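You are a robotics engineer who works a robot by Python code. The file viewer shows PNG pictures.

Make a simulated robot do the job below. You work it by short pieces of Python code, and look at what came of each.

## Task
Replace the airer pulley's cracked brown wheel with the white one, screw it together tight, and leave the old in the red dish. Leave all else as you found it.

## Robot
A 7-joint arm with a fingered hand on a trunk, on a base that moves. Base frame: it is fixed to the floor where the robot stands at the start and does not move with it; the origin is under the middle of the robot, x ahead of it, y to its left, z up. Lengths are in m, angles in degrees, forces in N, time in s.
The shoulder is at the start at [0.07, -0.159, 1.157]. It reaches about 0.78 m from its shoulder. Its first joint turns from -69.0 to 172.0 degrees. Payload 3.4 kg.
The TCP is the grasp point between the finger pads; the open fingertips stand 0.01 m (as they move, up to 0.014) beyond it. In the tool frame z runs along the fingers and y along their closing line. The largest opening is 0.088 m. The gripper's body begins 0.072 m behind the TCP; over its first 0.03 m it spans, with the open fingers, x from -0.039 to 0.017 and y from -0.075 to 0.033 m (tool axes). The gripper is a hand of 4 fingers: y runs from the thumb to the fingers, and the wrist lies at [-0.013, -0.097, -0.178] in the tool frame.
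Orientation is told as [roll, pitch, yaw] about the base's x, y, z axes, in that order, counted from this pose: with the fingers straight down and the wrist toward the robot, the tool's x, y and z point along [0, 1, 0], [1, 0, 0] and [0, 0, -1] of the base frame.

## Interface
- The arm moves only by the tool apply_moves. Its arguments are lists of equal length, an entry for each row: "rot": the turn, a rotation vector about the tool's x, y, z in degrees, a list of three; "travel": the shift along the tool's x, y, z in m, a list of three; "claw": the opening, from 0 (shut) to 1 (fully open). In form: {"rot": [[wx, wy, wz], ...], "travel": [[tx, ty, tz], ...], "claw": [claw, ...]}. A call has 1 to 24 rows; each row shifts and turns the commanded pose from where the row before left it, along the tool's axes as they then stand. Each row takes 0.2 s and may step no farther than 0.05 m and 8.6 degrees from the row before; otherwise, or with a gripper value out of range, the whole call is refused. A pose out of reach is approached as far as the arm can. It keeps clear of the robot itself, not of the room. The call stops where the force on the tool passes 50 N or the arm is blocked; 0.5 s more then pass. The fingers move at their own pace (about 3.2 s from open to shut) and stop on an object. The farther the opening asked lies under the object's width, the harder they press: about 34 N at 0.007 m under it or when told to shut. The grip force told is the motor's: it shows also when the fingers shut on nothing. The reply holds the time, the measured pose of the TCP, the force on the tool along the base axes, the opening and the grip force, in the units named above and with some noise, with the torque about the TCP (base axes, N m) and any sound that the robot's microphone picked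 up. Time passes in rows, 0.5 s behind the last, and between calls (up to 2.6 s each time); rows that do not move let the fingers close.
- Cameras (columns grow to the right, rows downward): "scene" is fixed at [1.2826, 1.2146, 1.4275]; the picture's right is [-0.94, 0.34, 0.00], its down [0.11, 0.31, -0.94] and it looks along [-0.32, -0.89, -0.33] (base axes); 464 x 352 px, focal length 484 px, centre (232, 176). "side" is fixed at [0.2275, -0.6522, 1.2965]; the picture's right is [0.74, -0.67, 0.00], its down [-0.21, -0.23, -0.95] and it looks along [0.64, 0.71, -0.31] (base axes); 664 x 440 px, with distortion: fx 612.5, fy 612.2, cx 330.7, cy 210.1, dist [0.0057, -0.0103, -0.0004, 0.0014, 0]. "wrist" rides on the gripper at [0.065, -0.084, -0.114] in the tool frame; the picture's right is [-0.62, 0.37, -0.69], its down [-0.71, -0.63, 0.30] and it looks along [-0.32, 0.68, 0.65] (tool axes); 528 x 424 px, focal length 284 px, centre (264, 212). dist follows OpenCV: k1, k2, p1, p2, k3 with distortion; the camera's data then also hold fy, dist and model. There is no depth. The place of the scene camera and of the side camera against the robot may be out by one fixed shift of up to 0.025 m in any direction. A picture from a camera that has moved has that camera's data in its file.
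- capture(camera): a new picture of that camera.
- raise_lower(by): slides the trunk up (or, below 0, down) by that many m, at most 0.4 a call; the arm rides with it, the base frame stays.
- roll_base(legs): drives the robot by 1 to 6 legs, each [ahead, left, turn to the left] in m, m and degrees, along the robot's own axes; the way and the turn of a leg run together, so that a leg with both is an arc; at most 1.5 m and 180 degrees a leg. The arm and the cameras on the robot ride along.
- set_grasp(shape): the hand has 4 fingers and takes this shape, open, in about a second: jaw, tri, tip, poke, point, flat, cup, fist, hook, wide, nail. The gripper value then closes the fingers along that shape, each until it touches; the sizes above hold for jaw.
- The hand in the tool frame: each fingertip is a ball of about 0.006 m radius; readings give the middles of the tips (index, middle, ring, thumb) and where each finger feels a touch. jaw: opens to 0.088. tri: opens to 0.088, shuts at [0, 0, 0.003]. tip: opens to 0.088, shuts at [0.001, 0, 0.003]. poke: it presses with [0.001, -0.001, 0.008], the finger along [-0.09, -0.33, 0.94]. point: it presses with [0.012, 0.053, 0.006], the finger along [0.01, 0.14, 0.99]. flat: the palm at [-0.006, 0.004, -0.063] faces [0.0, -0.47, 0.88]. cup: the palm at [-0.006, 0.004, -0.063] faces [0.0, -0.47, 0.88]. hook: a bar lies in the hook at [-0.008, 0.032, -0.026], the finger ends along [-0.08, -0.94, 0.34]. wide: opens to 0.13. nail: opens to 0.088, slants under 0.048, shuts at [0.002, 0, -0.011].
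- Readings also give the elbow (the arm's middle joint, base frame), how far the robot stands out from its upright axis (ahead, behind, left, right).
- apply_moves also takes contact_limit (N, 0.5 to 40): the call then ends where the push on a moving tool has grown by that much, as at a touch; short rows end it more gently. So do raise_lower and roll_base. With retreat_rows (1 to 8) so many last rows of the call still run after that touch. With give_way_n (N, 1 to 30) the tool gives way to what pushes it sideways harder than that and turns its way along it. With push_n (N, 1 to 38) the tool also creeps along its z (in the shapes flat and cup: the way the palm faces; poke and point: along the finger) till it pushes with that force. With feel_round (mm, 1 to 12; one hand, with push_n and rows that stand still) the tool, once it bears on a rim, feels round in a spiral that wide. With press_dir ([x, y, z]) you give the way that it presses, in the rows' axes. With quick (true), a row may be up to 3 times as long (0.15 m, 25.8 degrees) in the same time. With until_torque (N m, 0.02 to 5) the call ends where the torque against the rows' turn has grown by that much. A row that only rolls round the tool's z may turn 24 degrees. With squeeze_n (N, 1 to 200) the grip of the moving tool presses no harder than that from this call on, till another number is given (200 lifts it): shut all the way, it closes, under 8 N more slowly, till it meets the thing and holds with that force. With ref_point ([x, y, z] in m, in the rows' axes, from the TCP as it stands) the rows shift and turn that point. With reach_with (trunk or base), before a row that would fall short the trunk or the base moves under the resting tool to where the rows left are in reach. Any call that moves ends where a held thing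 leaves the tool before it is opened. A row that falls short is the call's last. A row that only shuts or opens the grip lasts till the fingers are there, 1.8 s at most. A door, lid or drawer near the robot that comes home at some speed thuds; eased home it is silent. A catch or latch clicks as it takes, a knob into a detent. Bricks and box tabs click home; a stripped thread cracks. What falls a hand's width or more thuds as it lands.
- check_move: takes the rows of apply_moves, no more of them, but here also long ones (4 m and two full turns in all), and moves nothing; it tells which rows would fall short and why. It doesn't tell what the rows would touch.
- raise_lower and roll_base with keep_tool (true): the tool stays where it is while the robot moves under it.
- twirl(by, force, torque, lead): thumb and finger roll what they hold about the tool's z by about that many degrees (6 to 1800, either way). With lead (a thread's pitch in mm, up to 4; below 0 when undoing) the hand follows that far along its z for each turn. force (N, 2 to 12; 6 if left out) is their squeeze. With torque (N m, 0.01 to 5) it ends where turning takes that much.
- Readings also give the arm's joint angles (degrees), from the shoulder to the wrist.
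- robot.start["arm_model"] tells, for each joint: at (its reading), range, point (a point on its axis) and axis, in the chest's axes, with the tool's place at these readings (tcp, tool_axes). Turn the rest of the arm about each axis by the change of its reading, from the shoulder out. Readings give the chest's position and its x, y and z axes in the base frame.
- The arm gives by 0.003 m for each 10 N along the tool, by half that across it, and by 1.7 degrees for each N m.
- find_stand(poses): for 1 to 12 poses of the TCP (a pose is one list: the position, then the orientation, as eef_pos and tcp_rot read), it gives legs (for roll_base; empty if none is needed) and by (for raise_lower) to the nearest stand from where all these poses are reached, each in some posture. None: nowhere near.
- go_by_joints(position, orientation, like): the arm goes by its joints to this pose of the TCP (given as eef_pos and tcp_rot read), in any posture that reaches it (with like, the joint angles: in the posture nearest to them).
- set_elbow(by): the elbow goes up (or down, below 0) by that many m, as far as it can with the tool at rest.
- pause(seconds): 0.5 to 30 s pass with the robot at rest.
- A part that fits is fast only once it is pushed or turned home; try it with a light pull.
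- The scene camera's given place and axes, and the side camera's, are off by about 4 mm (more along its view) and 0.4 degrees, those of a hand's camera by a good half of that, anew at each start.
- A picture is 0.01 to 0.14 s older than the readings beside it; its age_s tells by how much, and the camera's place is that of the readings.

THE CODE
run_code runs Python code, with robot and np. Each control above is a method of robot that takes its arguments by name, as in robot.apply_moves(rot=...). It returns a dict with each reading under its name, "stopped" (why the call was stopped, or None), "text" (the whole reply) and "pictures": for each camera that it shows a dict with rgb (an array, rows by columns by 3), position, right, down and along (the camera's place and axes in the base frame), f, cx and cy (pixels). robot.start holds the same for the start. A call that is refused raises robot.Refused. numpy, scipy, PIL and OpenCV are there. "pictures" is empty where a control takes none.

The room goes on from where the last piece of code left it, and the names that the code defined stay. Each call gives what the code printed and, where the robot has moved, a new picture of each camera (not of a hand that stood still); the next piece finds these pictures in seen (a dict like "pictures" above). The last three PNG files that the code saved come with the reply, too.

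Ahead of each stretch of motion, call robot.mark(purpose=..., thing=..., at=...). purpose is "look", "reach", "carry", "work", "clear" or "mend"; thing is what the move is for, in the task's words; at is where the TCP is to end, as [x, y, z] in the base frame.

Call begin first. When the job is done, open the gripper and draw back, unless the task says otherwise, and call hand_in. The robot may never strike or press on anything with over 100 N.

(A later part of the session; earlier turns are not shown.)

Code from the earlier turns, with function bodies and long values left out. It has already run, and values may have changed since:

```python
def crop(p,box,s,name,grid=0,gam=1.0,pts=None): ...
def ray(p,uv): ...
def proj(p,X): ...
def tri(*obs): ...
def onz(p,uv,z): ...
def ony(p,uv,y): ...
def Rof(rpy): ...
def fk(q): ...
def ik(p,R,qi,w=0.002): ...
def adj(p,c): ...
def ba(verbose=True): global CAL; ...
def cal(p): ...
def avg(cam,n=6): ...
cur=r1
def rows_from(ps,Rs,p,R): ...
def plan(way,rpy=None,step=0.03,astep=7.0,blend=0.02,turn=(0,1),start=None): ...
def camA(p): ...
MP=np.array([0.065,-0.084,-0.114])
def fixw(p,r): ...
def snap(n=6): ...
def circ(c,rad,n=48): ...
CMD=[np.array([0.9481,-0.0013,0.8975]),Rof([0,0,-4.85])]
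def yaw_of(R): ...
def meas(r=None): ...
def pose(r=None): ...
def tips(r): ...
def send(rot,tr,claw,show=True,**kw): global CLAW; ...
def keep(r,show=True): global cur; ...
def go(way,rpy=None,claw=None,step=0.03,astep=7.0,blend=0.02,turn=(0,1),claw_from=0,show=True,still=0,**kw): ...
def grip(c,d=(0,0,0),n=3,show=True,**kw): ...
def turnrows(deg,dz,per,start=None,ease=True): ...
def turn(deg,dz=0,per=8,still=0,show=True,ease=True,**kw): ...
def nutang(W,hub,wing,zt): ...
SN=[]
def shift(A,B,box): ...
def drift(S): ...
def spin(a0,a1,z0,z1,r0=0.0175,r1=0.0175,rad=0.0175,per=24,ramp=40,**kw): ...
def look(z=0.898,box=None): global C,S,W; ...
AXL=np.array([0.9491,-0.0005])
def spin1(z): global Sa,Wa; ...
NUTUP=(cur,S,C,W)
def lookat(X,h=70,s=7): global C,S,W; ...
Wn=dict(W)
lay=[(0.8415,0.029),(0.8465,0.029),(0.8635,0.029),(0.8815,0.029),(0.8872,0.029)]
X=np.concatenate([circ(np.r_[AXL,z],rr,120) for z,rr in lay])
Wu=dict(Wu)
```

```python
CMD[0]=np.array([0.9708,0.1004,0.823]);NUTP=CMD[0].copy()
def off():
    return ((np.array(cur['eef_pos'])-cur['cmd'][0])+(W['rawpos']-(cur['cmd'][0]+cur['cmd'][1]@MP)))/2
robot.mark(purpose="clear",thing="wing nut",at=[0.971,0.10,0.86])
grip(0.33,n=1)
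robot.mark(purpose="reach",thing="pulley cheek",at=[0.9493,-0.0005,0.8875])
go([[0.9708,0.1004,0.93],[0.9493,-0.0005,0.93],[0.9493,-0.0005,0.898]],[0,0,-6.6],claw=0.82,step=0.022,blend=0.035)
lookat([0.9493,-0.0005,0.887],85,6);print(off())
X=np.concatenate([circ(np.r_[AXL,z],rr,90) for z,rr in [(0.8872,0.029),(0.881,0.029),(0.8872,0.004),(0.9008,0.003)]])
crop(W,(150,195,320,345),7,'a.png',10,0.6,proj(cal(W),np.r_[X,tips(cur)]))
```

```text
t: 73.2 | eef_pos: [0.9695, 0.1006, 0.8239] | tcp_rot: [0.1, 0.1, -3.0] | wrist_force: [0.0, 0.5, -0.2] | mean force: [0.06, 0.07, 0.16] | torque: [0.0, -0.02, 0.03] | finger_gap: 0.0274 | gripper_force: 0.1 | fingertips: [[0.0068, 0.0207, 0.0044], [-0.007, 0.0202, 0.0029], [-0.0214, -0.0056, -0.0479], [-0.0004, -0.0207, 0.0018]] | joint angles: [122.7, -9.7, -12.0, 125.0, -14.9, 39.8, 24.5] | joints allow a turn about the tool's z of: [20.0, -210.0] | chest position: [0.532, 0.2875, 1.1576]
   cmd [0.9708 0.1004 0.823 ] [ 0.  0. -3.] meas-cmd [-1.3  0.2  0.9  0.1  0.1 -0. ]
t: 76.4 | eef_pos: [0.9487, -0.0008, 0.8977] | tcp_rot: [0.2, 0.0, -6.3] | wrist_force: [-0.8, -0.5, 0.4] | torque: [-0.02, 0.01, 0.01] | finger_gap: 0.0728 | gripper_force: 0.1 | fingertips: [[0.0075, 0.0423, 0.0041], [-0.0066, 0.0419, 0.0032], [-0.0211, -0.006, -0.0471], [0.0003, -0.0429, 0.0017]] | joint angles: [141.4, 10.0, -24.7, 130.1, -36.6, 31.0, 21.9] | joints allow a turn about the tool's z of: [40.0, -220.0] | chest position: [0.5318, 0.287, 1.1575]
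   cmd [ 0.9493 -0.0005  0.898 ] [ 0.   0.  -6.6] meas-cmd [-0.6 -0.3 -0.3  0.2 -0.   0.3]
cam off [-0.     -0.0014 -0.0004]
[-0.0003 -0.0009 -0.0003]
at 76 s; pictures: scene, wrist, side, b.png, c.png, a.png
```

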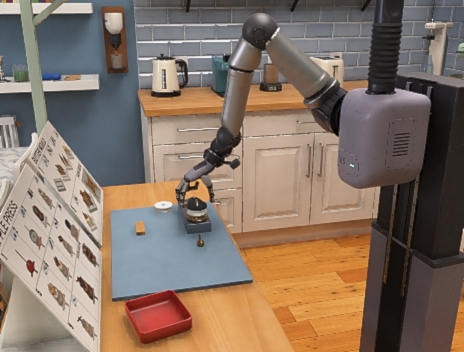

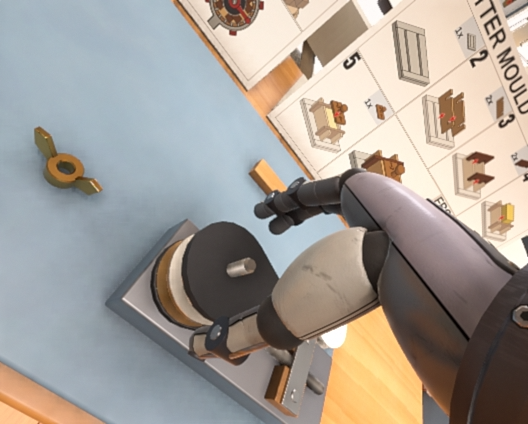

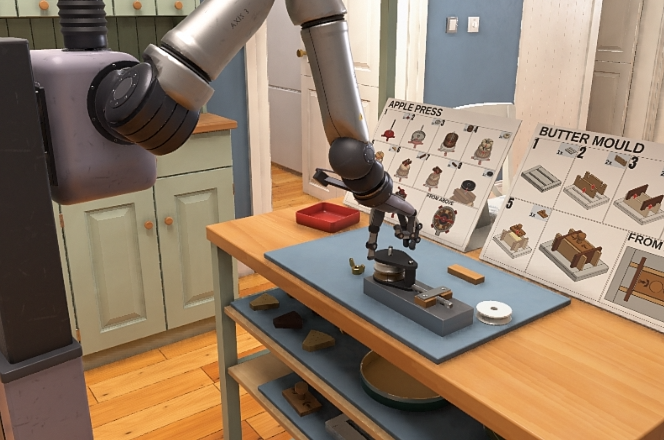

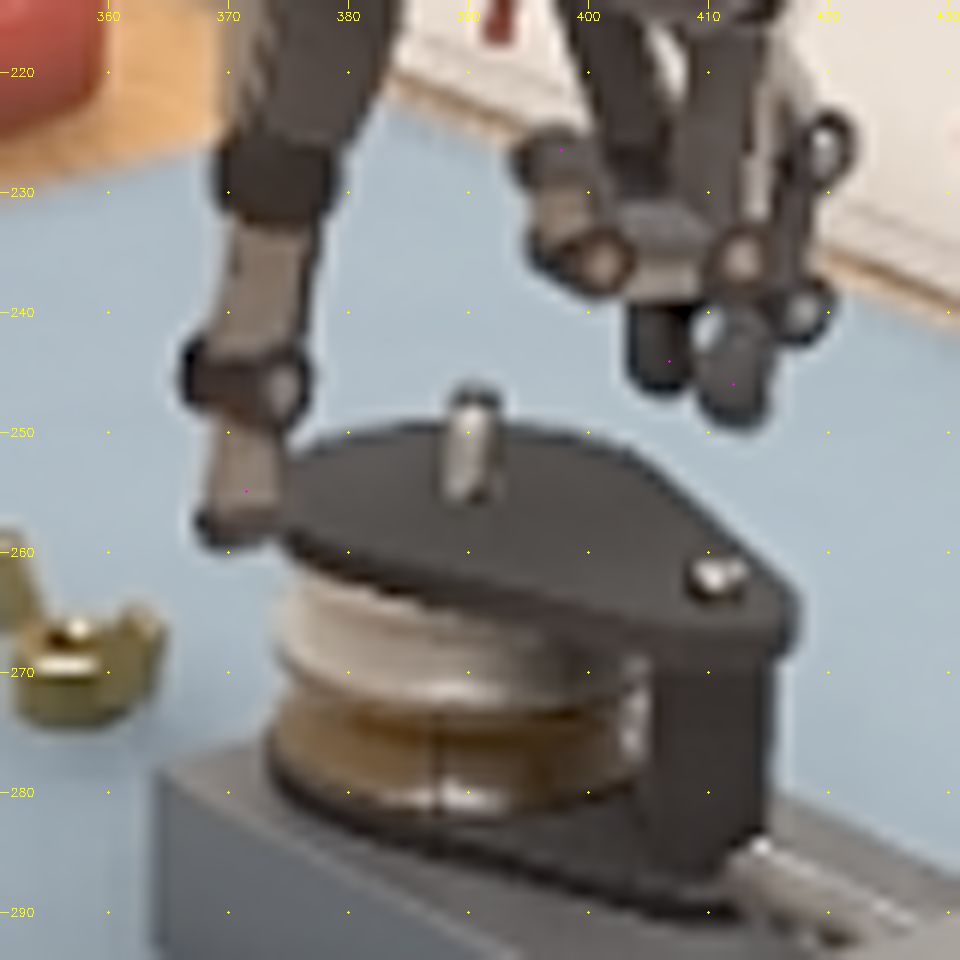

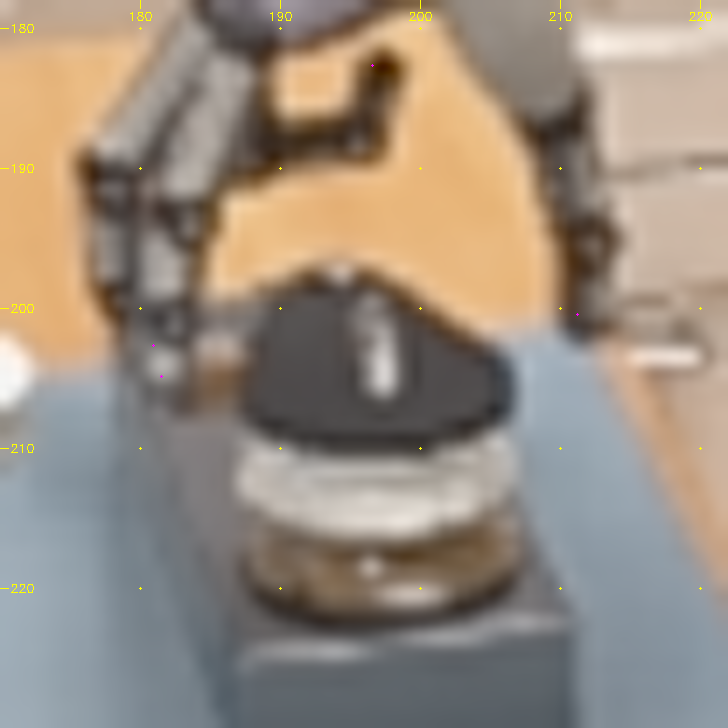

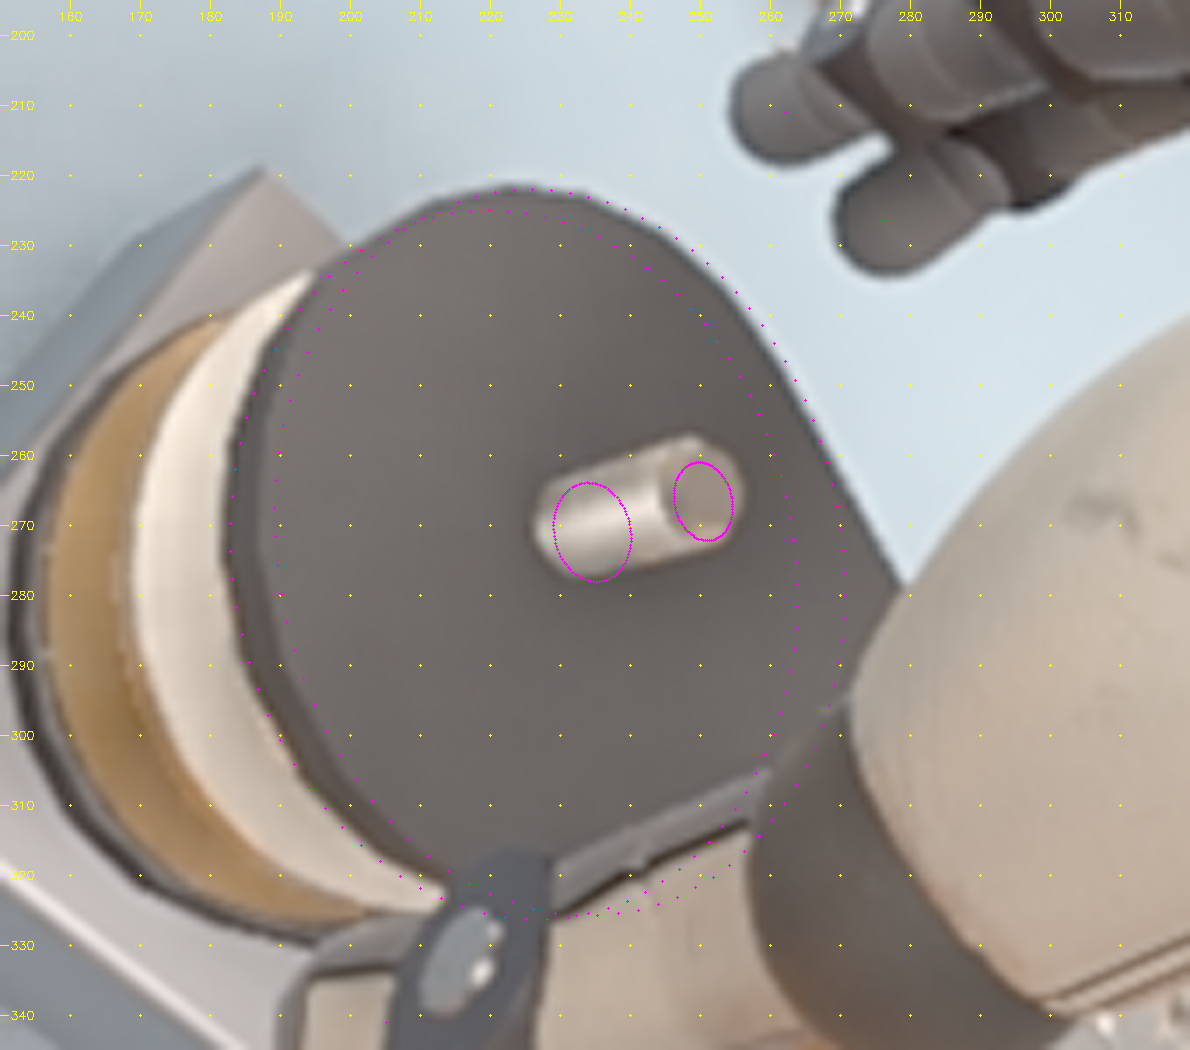

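```python
CMD[0]+=np.array([-0.0002,-0.0008,-0.0003])
CHK0=(cur,S,C,W)
go([[0.9492,-0.0008,0.8873]],claw=0.74,step=0.004)
grip(0,n=4,squeeze_n=12)
lookat([0.9493,-0.0005,0.887],85,6);print(off())
crop(W,(160,190,330,340),7,'a.png',10,0.6,proj(cal(W),np.r_[X,tips(cur)]))
```

```text
t: 77.8 | eef_pos: [0.9492, -0.0009, 0.8875] | tcp_rot: [0.2, 0.0, -6.3] | wrist_force: [-0.4, 0.1, 0.4] | torque: [0.0, 0.01, 0.01] | finger_gap: 0.0663 | gripper_force: 0.0 | fingertips: [[0.0071, 0.0378, 0.0039], [-0.0072, 0.0388, 0.004], [-0.0207, -0.0051, -0.0459], [-0.0003, -0.0393, 0.0021]] | joint angles: [139.0, 10.0, -24.3, 129.4, -35.3, 32.6, 21.2] | joints allow a turn about the tool's z of: [50.0, -220.0] | chest position: [0.5318, 0.2871, 1.1573]
   cmd [ 0.9492 -0.0008  0.8873] [ 0.   0.  -6.6] meas-cmd [ 0.  -0.1  0.2  0.2 -0.   0.3]
t: 79.9 | eef_pos: [0.9492, -0.0008, 0.8873] | tcp_rot: [0.2, 0.1, -6.3] | wrist_force: [-0.2, 0.9, -0.3] | mean force: [0.07, 0.11, 0.03] | torque: [-0.02, -0.05, -0.02] | finger_gap: 0.0506 | gripper_force: 12.1 | fingertips: [[0.0066, 0.0308, 0.0025], [-0.0076, 0.0306, 0.0034], [-0.0209, -0.0054, -0.053], [-0.0001, -0.032, 0.0029]] | touch: [[0.0064, 0.0273, 0.0032], [-0.0071, 0.0272, 0.0028], -, [0.0004, -0.0292, 0.0033]] | joint angles: [138.9, 10.0, -24.3, 129.4, -35.2, 32.6, 21.2] | joints allow a turn about the tool's z of: [50.0, -220.0] | chest position: [0.5319, 0.2872, 1.1573]
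   cmd [ 0.9492 -0.0008  0.8873] [ 0.   0.  -6.6] meas-cmd [0.  0.  0.  0.2 0.1 0.3]
cam off [-0.0004 -0.0001 -0.0003]
[-0.0002 -0.0001 -0.0001]
at 80 s; pictures: scene, wrist, side, b.png, c.png, a.png
```

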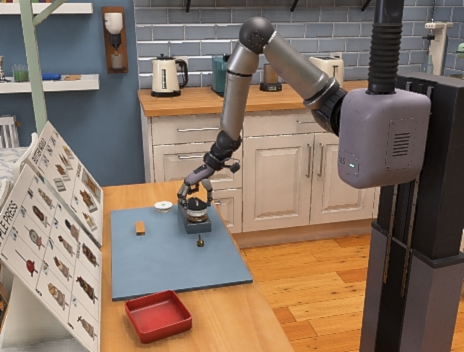

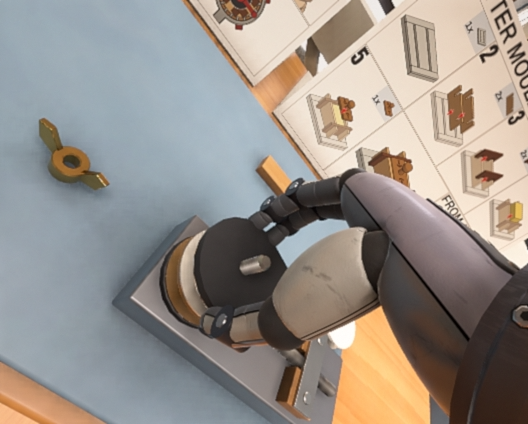

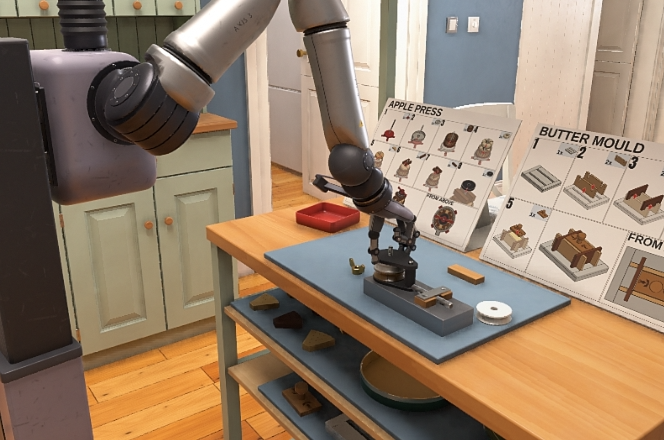

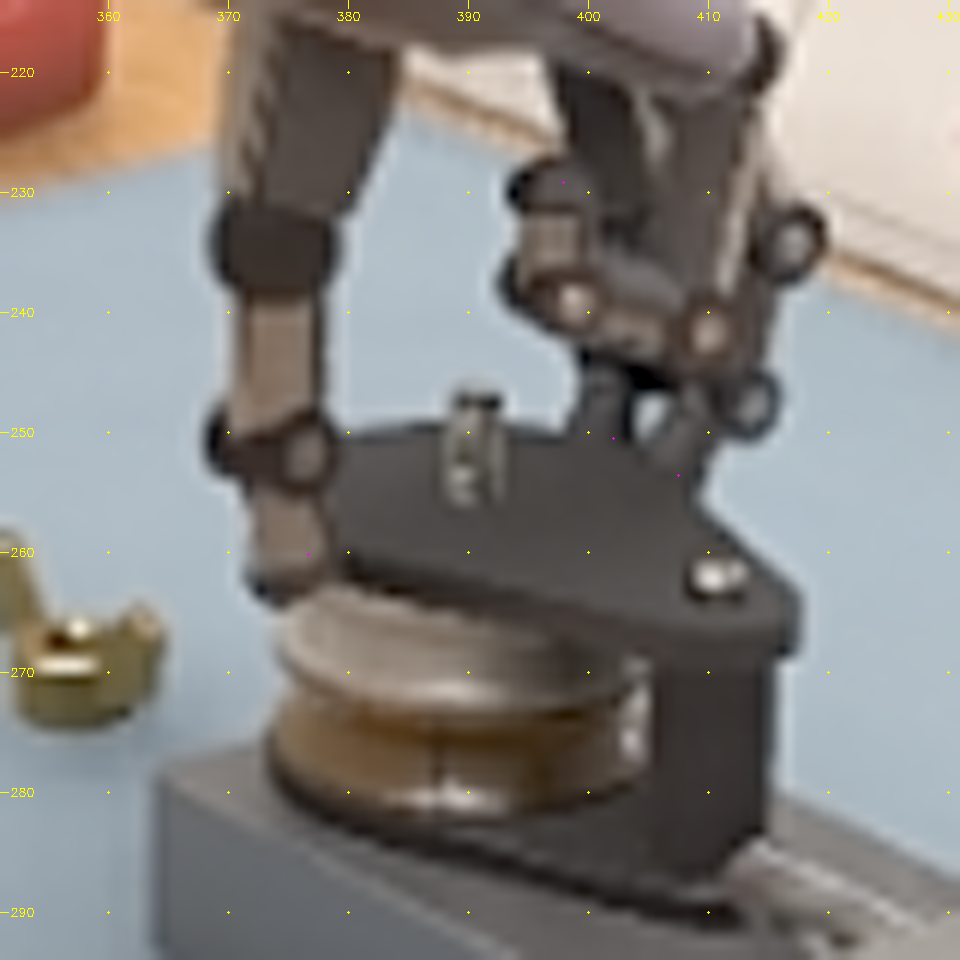

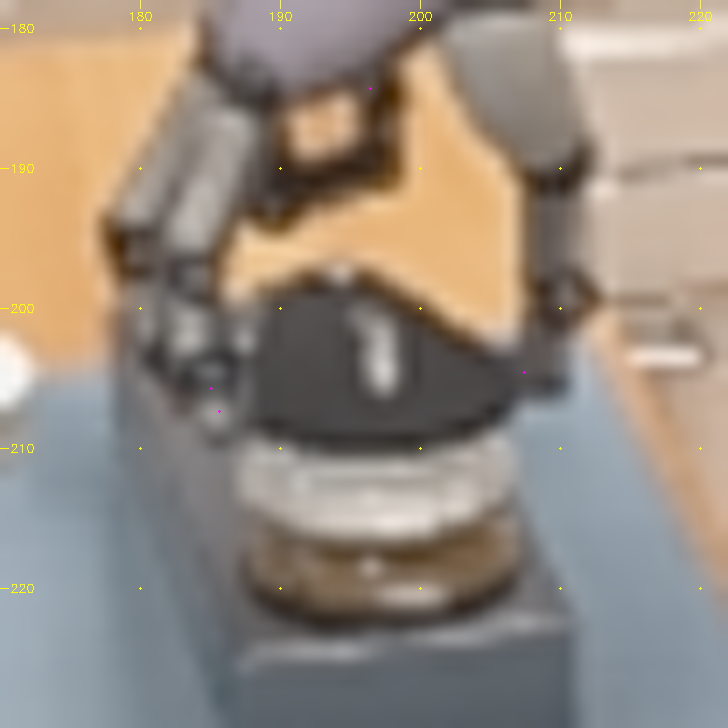

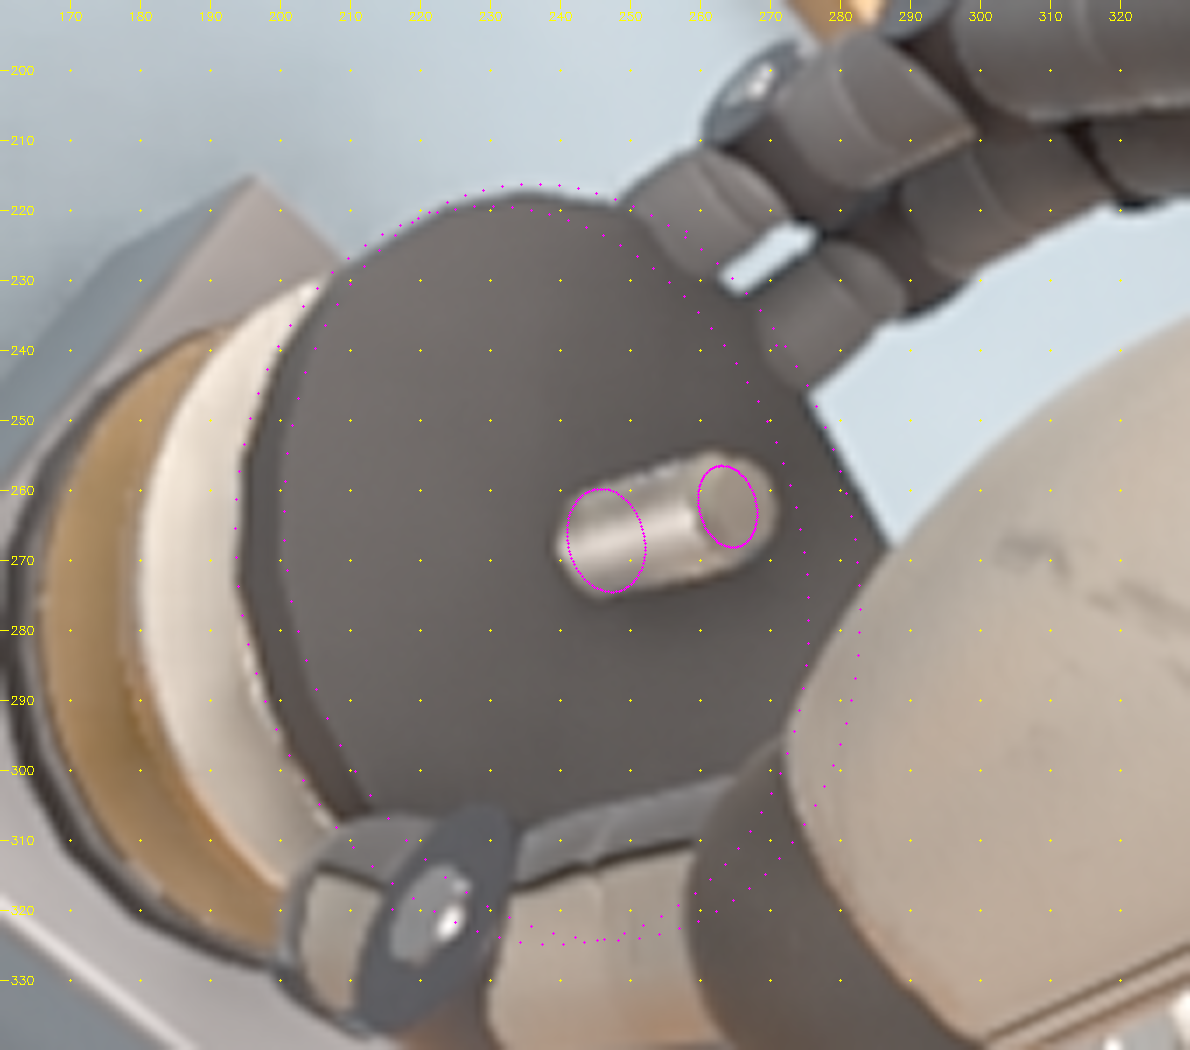

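```python
CHKG=(cur,S,C,W)
robot.mark(purpose="carry",thing="pulley cheek",at=[1.105,-0.034,0.831])
go([[0.9492,-0.0008,0.915]],step=0.004,contact_limit=6,still=2)
lookat([0.9493,-0.0005,0.90],85,6);print(off())
crop(W,(135,195,315,355),7,'a.png',10,0.6)
```

```text
t: 82.5 | eef_pos: [0.9487, -0.0004, 0.9147] | tcp_rot: [0.2, 0.0, -6.3] | wrist_force: [-0.6, 0.1, -1.5] | mean force: [0.34, 0.09, -1.48] | torque: [0.03, 0.0, -0.02] | finger_gap: 0.0504 | gripper_force: 12.5 | fingertips: [[0.0076, 0.031, 0.0038], [-0.0076, 0.0306, 0.0034], [-0.0206, -0.0034, -0.0547], [-0.0001, -0.032, 0.0029]] | touch: [[0.0069, 0.0271, 0.0036], [-0.0063, 0.0265, 0.0028], -, [-0.0013, -0.0289, 0.0029]] | joint angles: [146.0, 10.1, -25.0, 131.3, -38.5, 27.7, 22.8] | joints allow a turn about the tool's z of: [40.0, -20.0] | chest position: [0.5319, 0.287, 1.1573]
   cmd [ 0.9492 -0.0008  0.915 ] [ 0.   0.  -6.6] meas-cmd [-0.5  0.4 -0.3  0.2 -0.   0.3]
cam off [0.0008 0.0002 0.0005]
[0.0001 0.0003 0.0001]
at 83 s; pictures: scene, wrist, side, b.png, c.png, a.png
```

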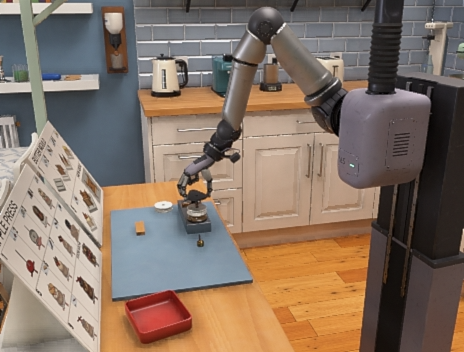

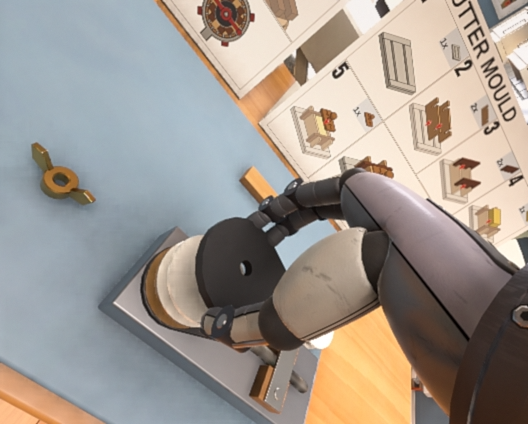

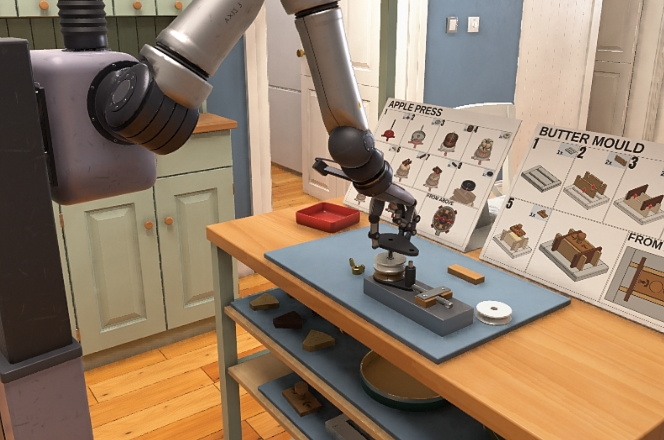

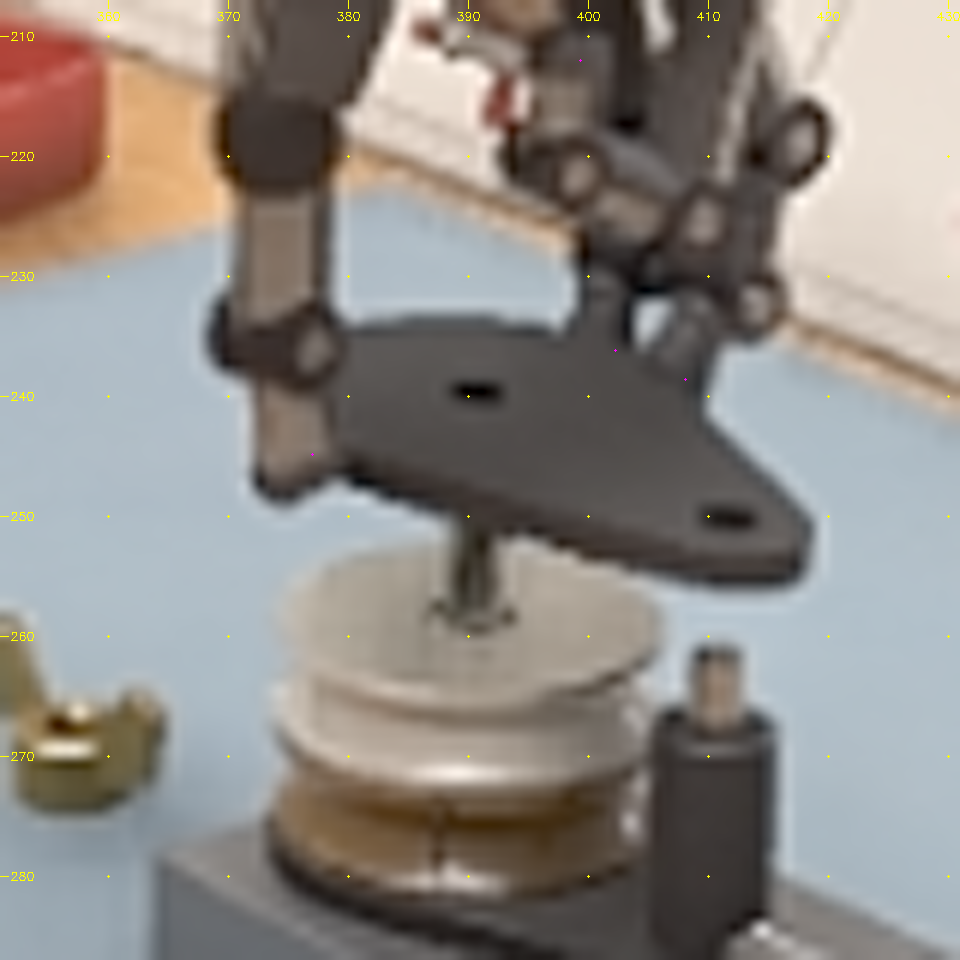

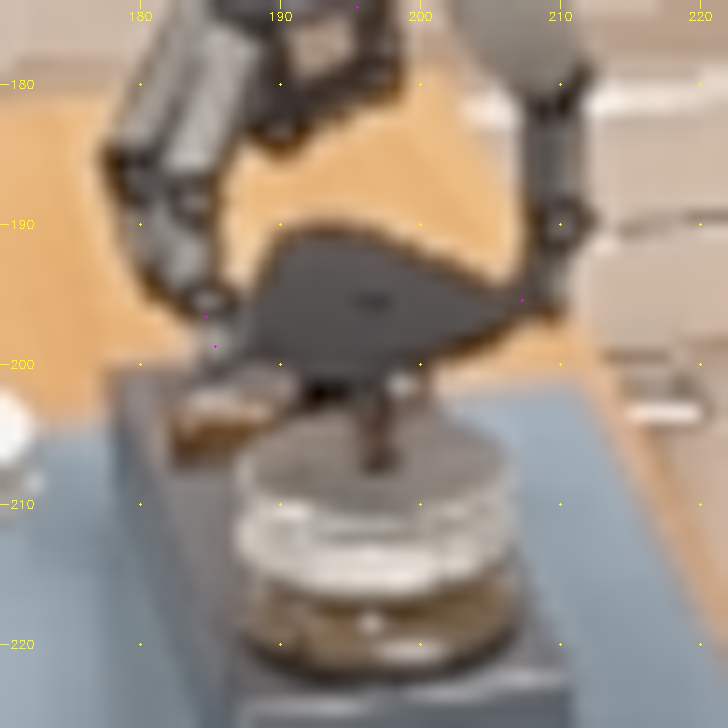

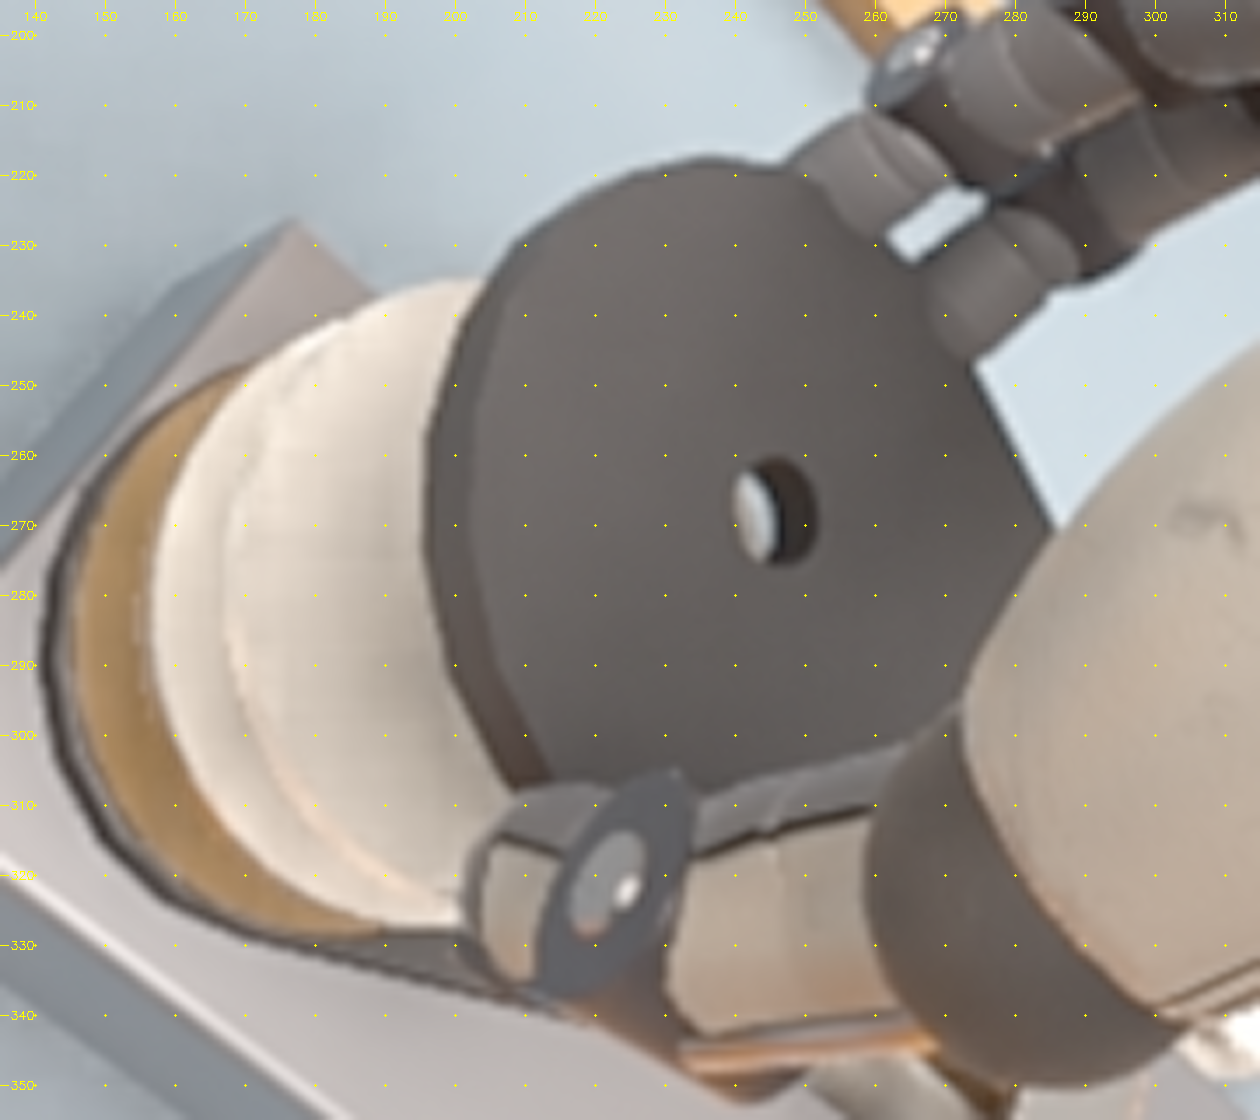

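```python
CHKUP=(cur,S,C,W)
robot.mark(purpose="carry",thing="pulley cheek",at=[1.106,-0.0274,0.831])
go([[1.02,-0.010,0.92],[1.106,-0.0274,0.90],[1.106,-0.0274,0.845]],step=0.02,blend=0.04)
go([[1.106,-0.0274,0.827]],step=0.002,contact_limit=3.5)
lookat(pose()[0],85,6);print(off())
```

```text
t: 86.4 | eef_pos: [1.1052, -0.0263, 0.8455] | tcp_rot: [0.2, -0.1, -6.8] | wrist_force: [0.3, -0.4, -1.6] | torque: [0.01, -0.05, 0.01] | finger_gap: 0.0503 | gripper_force: 12.0 | fingertips: [[0.0083, 0.0315, 0.0024], [-0.0076, 0.0306, 0.0034], [-0.021, -0.0028, -0.055], [-0.0012, -0.0332, 0.0022]] | touch: [[0.0068, 0.0273, 0.0038], [-0.007, 0.0271, 0.0028], -, [-0.0018, -0.0285, 0.0035]] | joint angles: [119.8, 22.7, -6.1, 87.1, -43.6, 7.5, 27.2] | joints allow a turn about the tool's z of: [120.0, -10.0] | chest position: [0.5322, 0.2867, 1.1564]
   cmd [ 1.106  -0.0274  0.845 ] [ 0.   0.  -6.6] meas-cmd [-0.8  1.1  0.5  0.2 -0.1 -0.2]
t: 89.2 | eef_pos: [1.1061, -0.0279, 0.8309] | tcp_rot: [0.2, -0.1, -6.8] | wrist_force: [-0.9, 0.1, 0.4] | torque: [-0.02, -0.02, 0.0] | finger_gap: 0.0503 | gripper_force: 11.9 | fingertips: [[0.0081, 0.0297, 0.0045], [-0.0076, 0.0306, 0.0034], [-0.021, -0.0028, -0.055], [0.0, -0.033, 0.0035]] | touch: [[0.0067, 0.0266, 0.0038], [-0.006, 0.0267, 0.0028], -, [-0.0008, -0.0281, 0.0033]] | joint angles: [117.0, 22.3, -6.0, 85.5, -42.8, 8.8, 27.2] | joints allow a turn about the tool's z of: [110.0, -10.0] | chest position: [0.5318, 0.2868, 1.1563] | stopped in row 12: the force on the tool changed by as much as was asked; the commanded pose now lies on the row's line, as far along as the tool got
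   cmd [ 1.106  -0.0274  0.8309] [ 0.   0.  -6.6] meas-cmd [ 0.1 -0.5  0.   0.2 -0.1 -0.2]
cam off [ 0.0009  0.0002 -0.0016]
[ 0.0005 -0.0002 -0.0008]
at 89 s; pictures: scene, wrist, side, a.png, b.png, c.png
```

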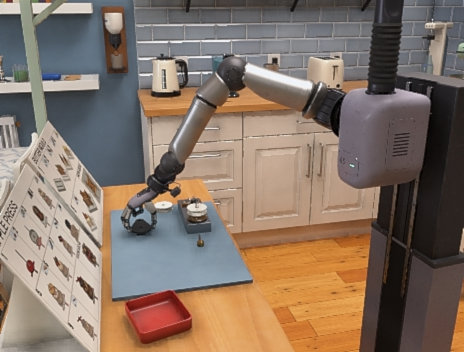

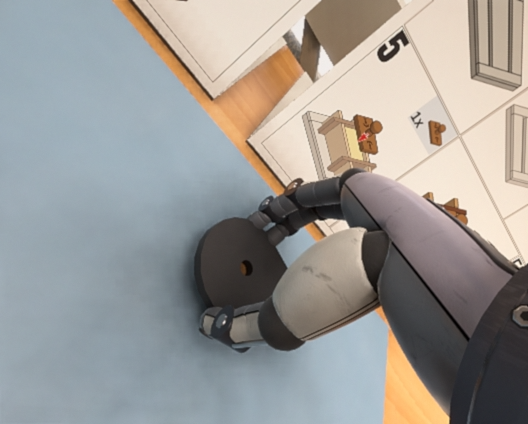

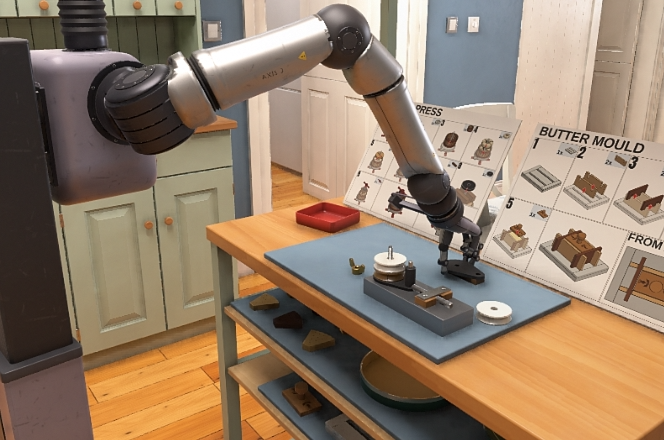

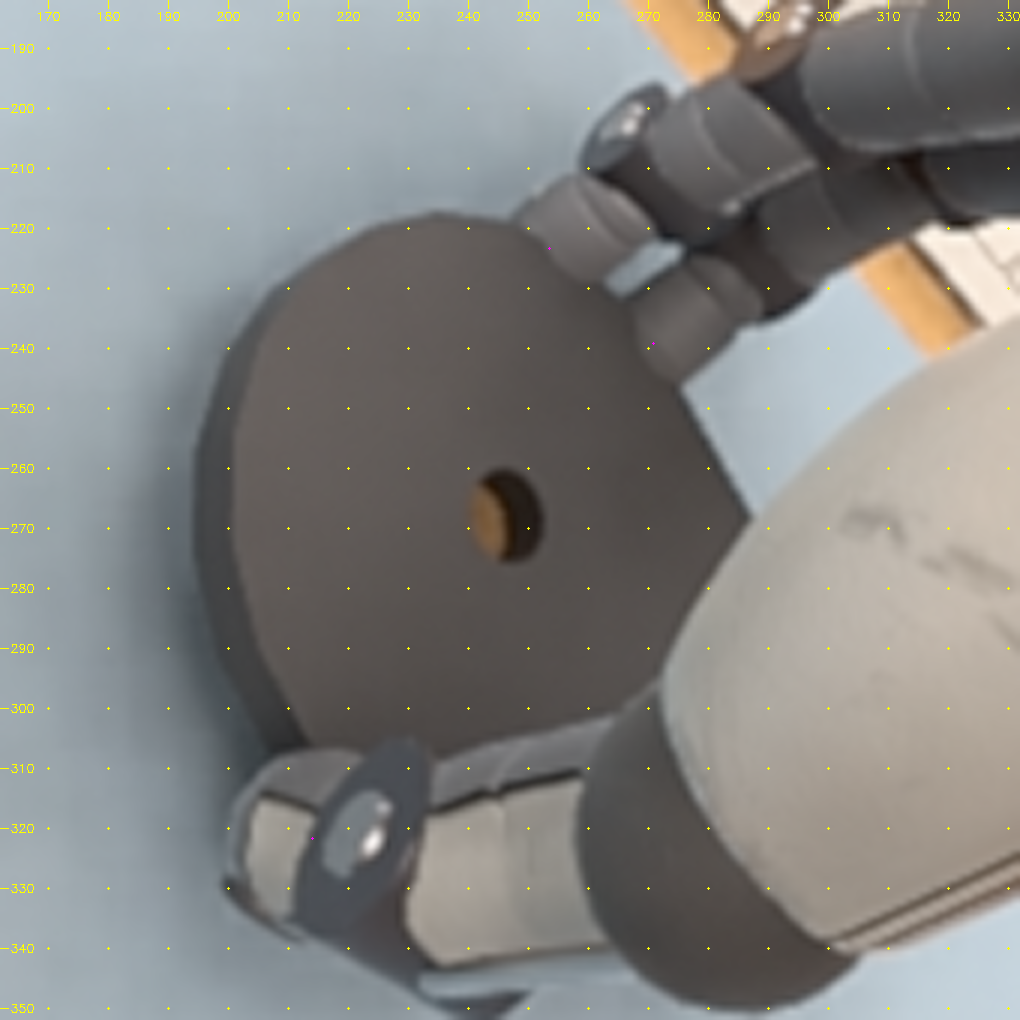

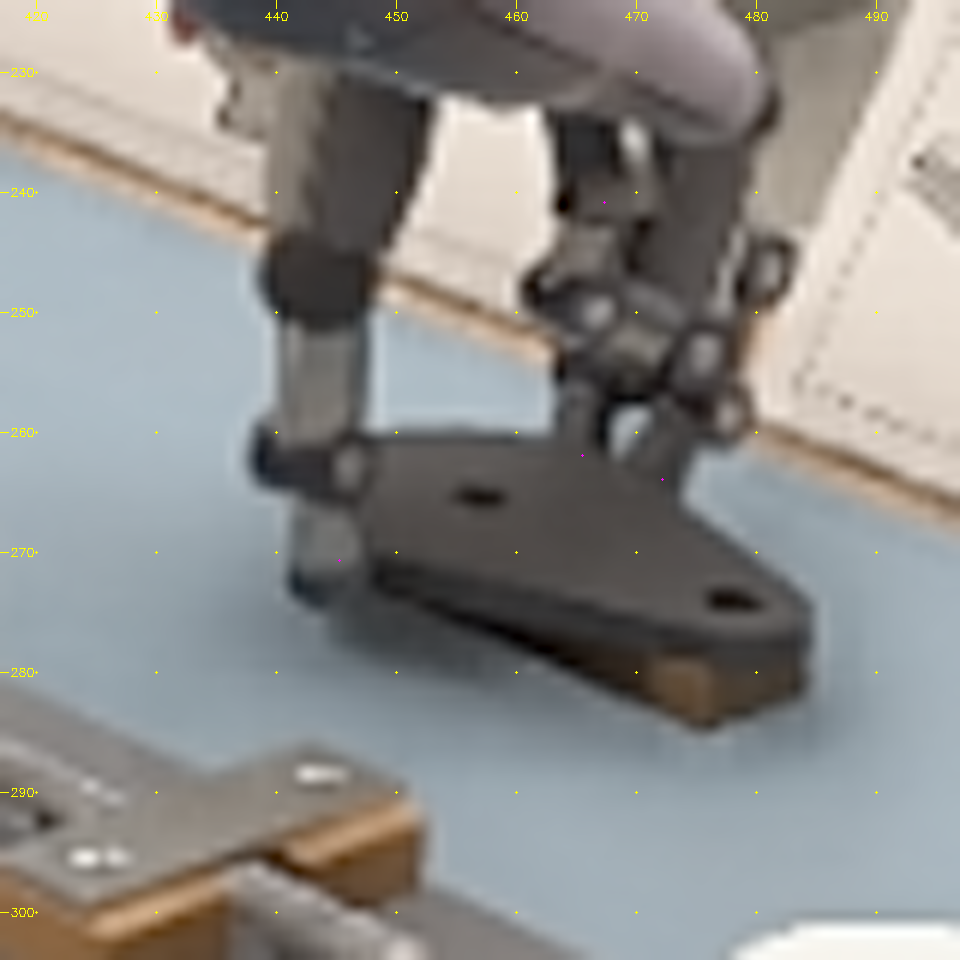

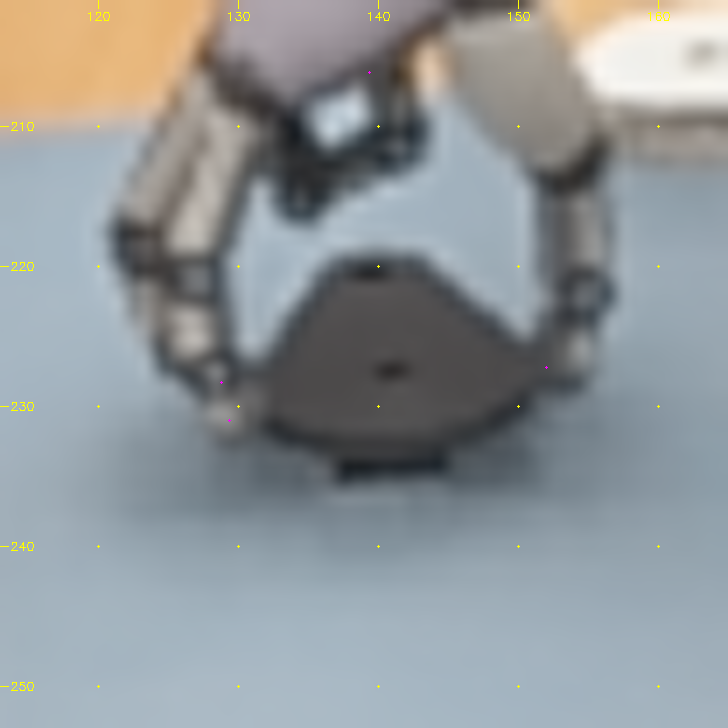

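```python
CHKSET=(cur,S,C,W);CMD[0][2]-=0.0006;CHKP=CMD[0].copy()
robot.mark(purpose="clear",thing="pulley cheek",at=[1.106,-0.027,0.87])
grip(0.8,n=1)
robot.mark(purpose="reach",thing="upper wheel",at=[0.9495,-0.0006,0.876])
go([[1.106,-0.0274,0.925],[0.9495,-0.0006,0.925],[0.9495,-0.0006,0.892]],[0,0,12],step=0.026,blend=0.05)
lookat([0.9493,-0.0005,0.881],85,6);print(off())
X=np.concatenate([circ(np.r_[AXL,z],rr,90) for z,rr in [(0.881,0.028),(0.8645,0.028),(0.881,0.004),(0.9008,0.003)]])
crop(W,(150,195,320,345),7,'a.png',10,1.0,proj(cal(W),np.r_[X,tips(cur)]))
```

```text
t: 90.4 | eef_pos: [1.106, -0.0282, 0.8306] | tcp_rot: [0.2, -0.1, -6.8] | wrist_force: [-0.3, 0.2, -0.7] | mean force: [0.12, 0.24, 0.63] | torque: [0.01, -0.02, -0.02] | finger_gap: 0.071 | gripper_force: 0.1 | fingertips: [[0.0079, 0.0414, 0.0039], [-0.0067, 0.0415, 0.0033], [-0.0216, -0.0055, -0.0483], [-0.0002, -0.043, 0.0019]] | joint angles: [116.9, 22.4, -5.9, 85.5, -42.9, 8.8, 27.1] | joints allow a turn about the tool's z of: [110.0, -10.0] | chest position: [0.5319, 0.2868, 1.1564]
   cmd [ 1.106  -0.0274  0.8303] [ 0.   0.  -6.6] meas-cmd [ 0.  -0.8  0.3  0.2 -0.1 -0.2]
t: 93.7 | eef_pos: [0.9477, 0.0002, 0.8926] | tcp_rot: [0.0, 0.1, 11.7] | wrist_force: [-0.5, -0.9, 0.3] | torque: [0.04, 0.0, 0.0] | finger_gap: 0.0711 | gripper_force: 0.0 | fingertips: [[0.0079, 0.0414, 0.0039], [-0.0067, 0.0415, 0.0033], [-0.0208, -0.006, -0.047], [-0.0002, -0.043, 0.0019]] | joint angles: [147.2, 28.5, -22.8, 125.4, -55.4, 21.6, 8.8] | joints allow a turn about the tool's z of: [70.0, -10.0] | chest position: [0.5318, 0.2866, 1.1563]
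   cmd [ 0.9495 -0.0006  0.892 ] [ 0.  0. 12.] meas-cmd [-1.8  0.8  0.6 -0.   0.1 -0.3]
cam off [ 0.0004  0.0015 -0.0006]
[-0.0007  0.0011  0.    ]
at 94 s; pictures: scene, wrist, side, b.png, c.png, a.png
```

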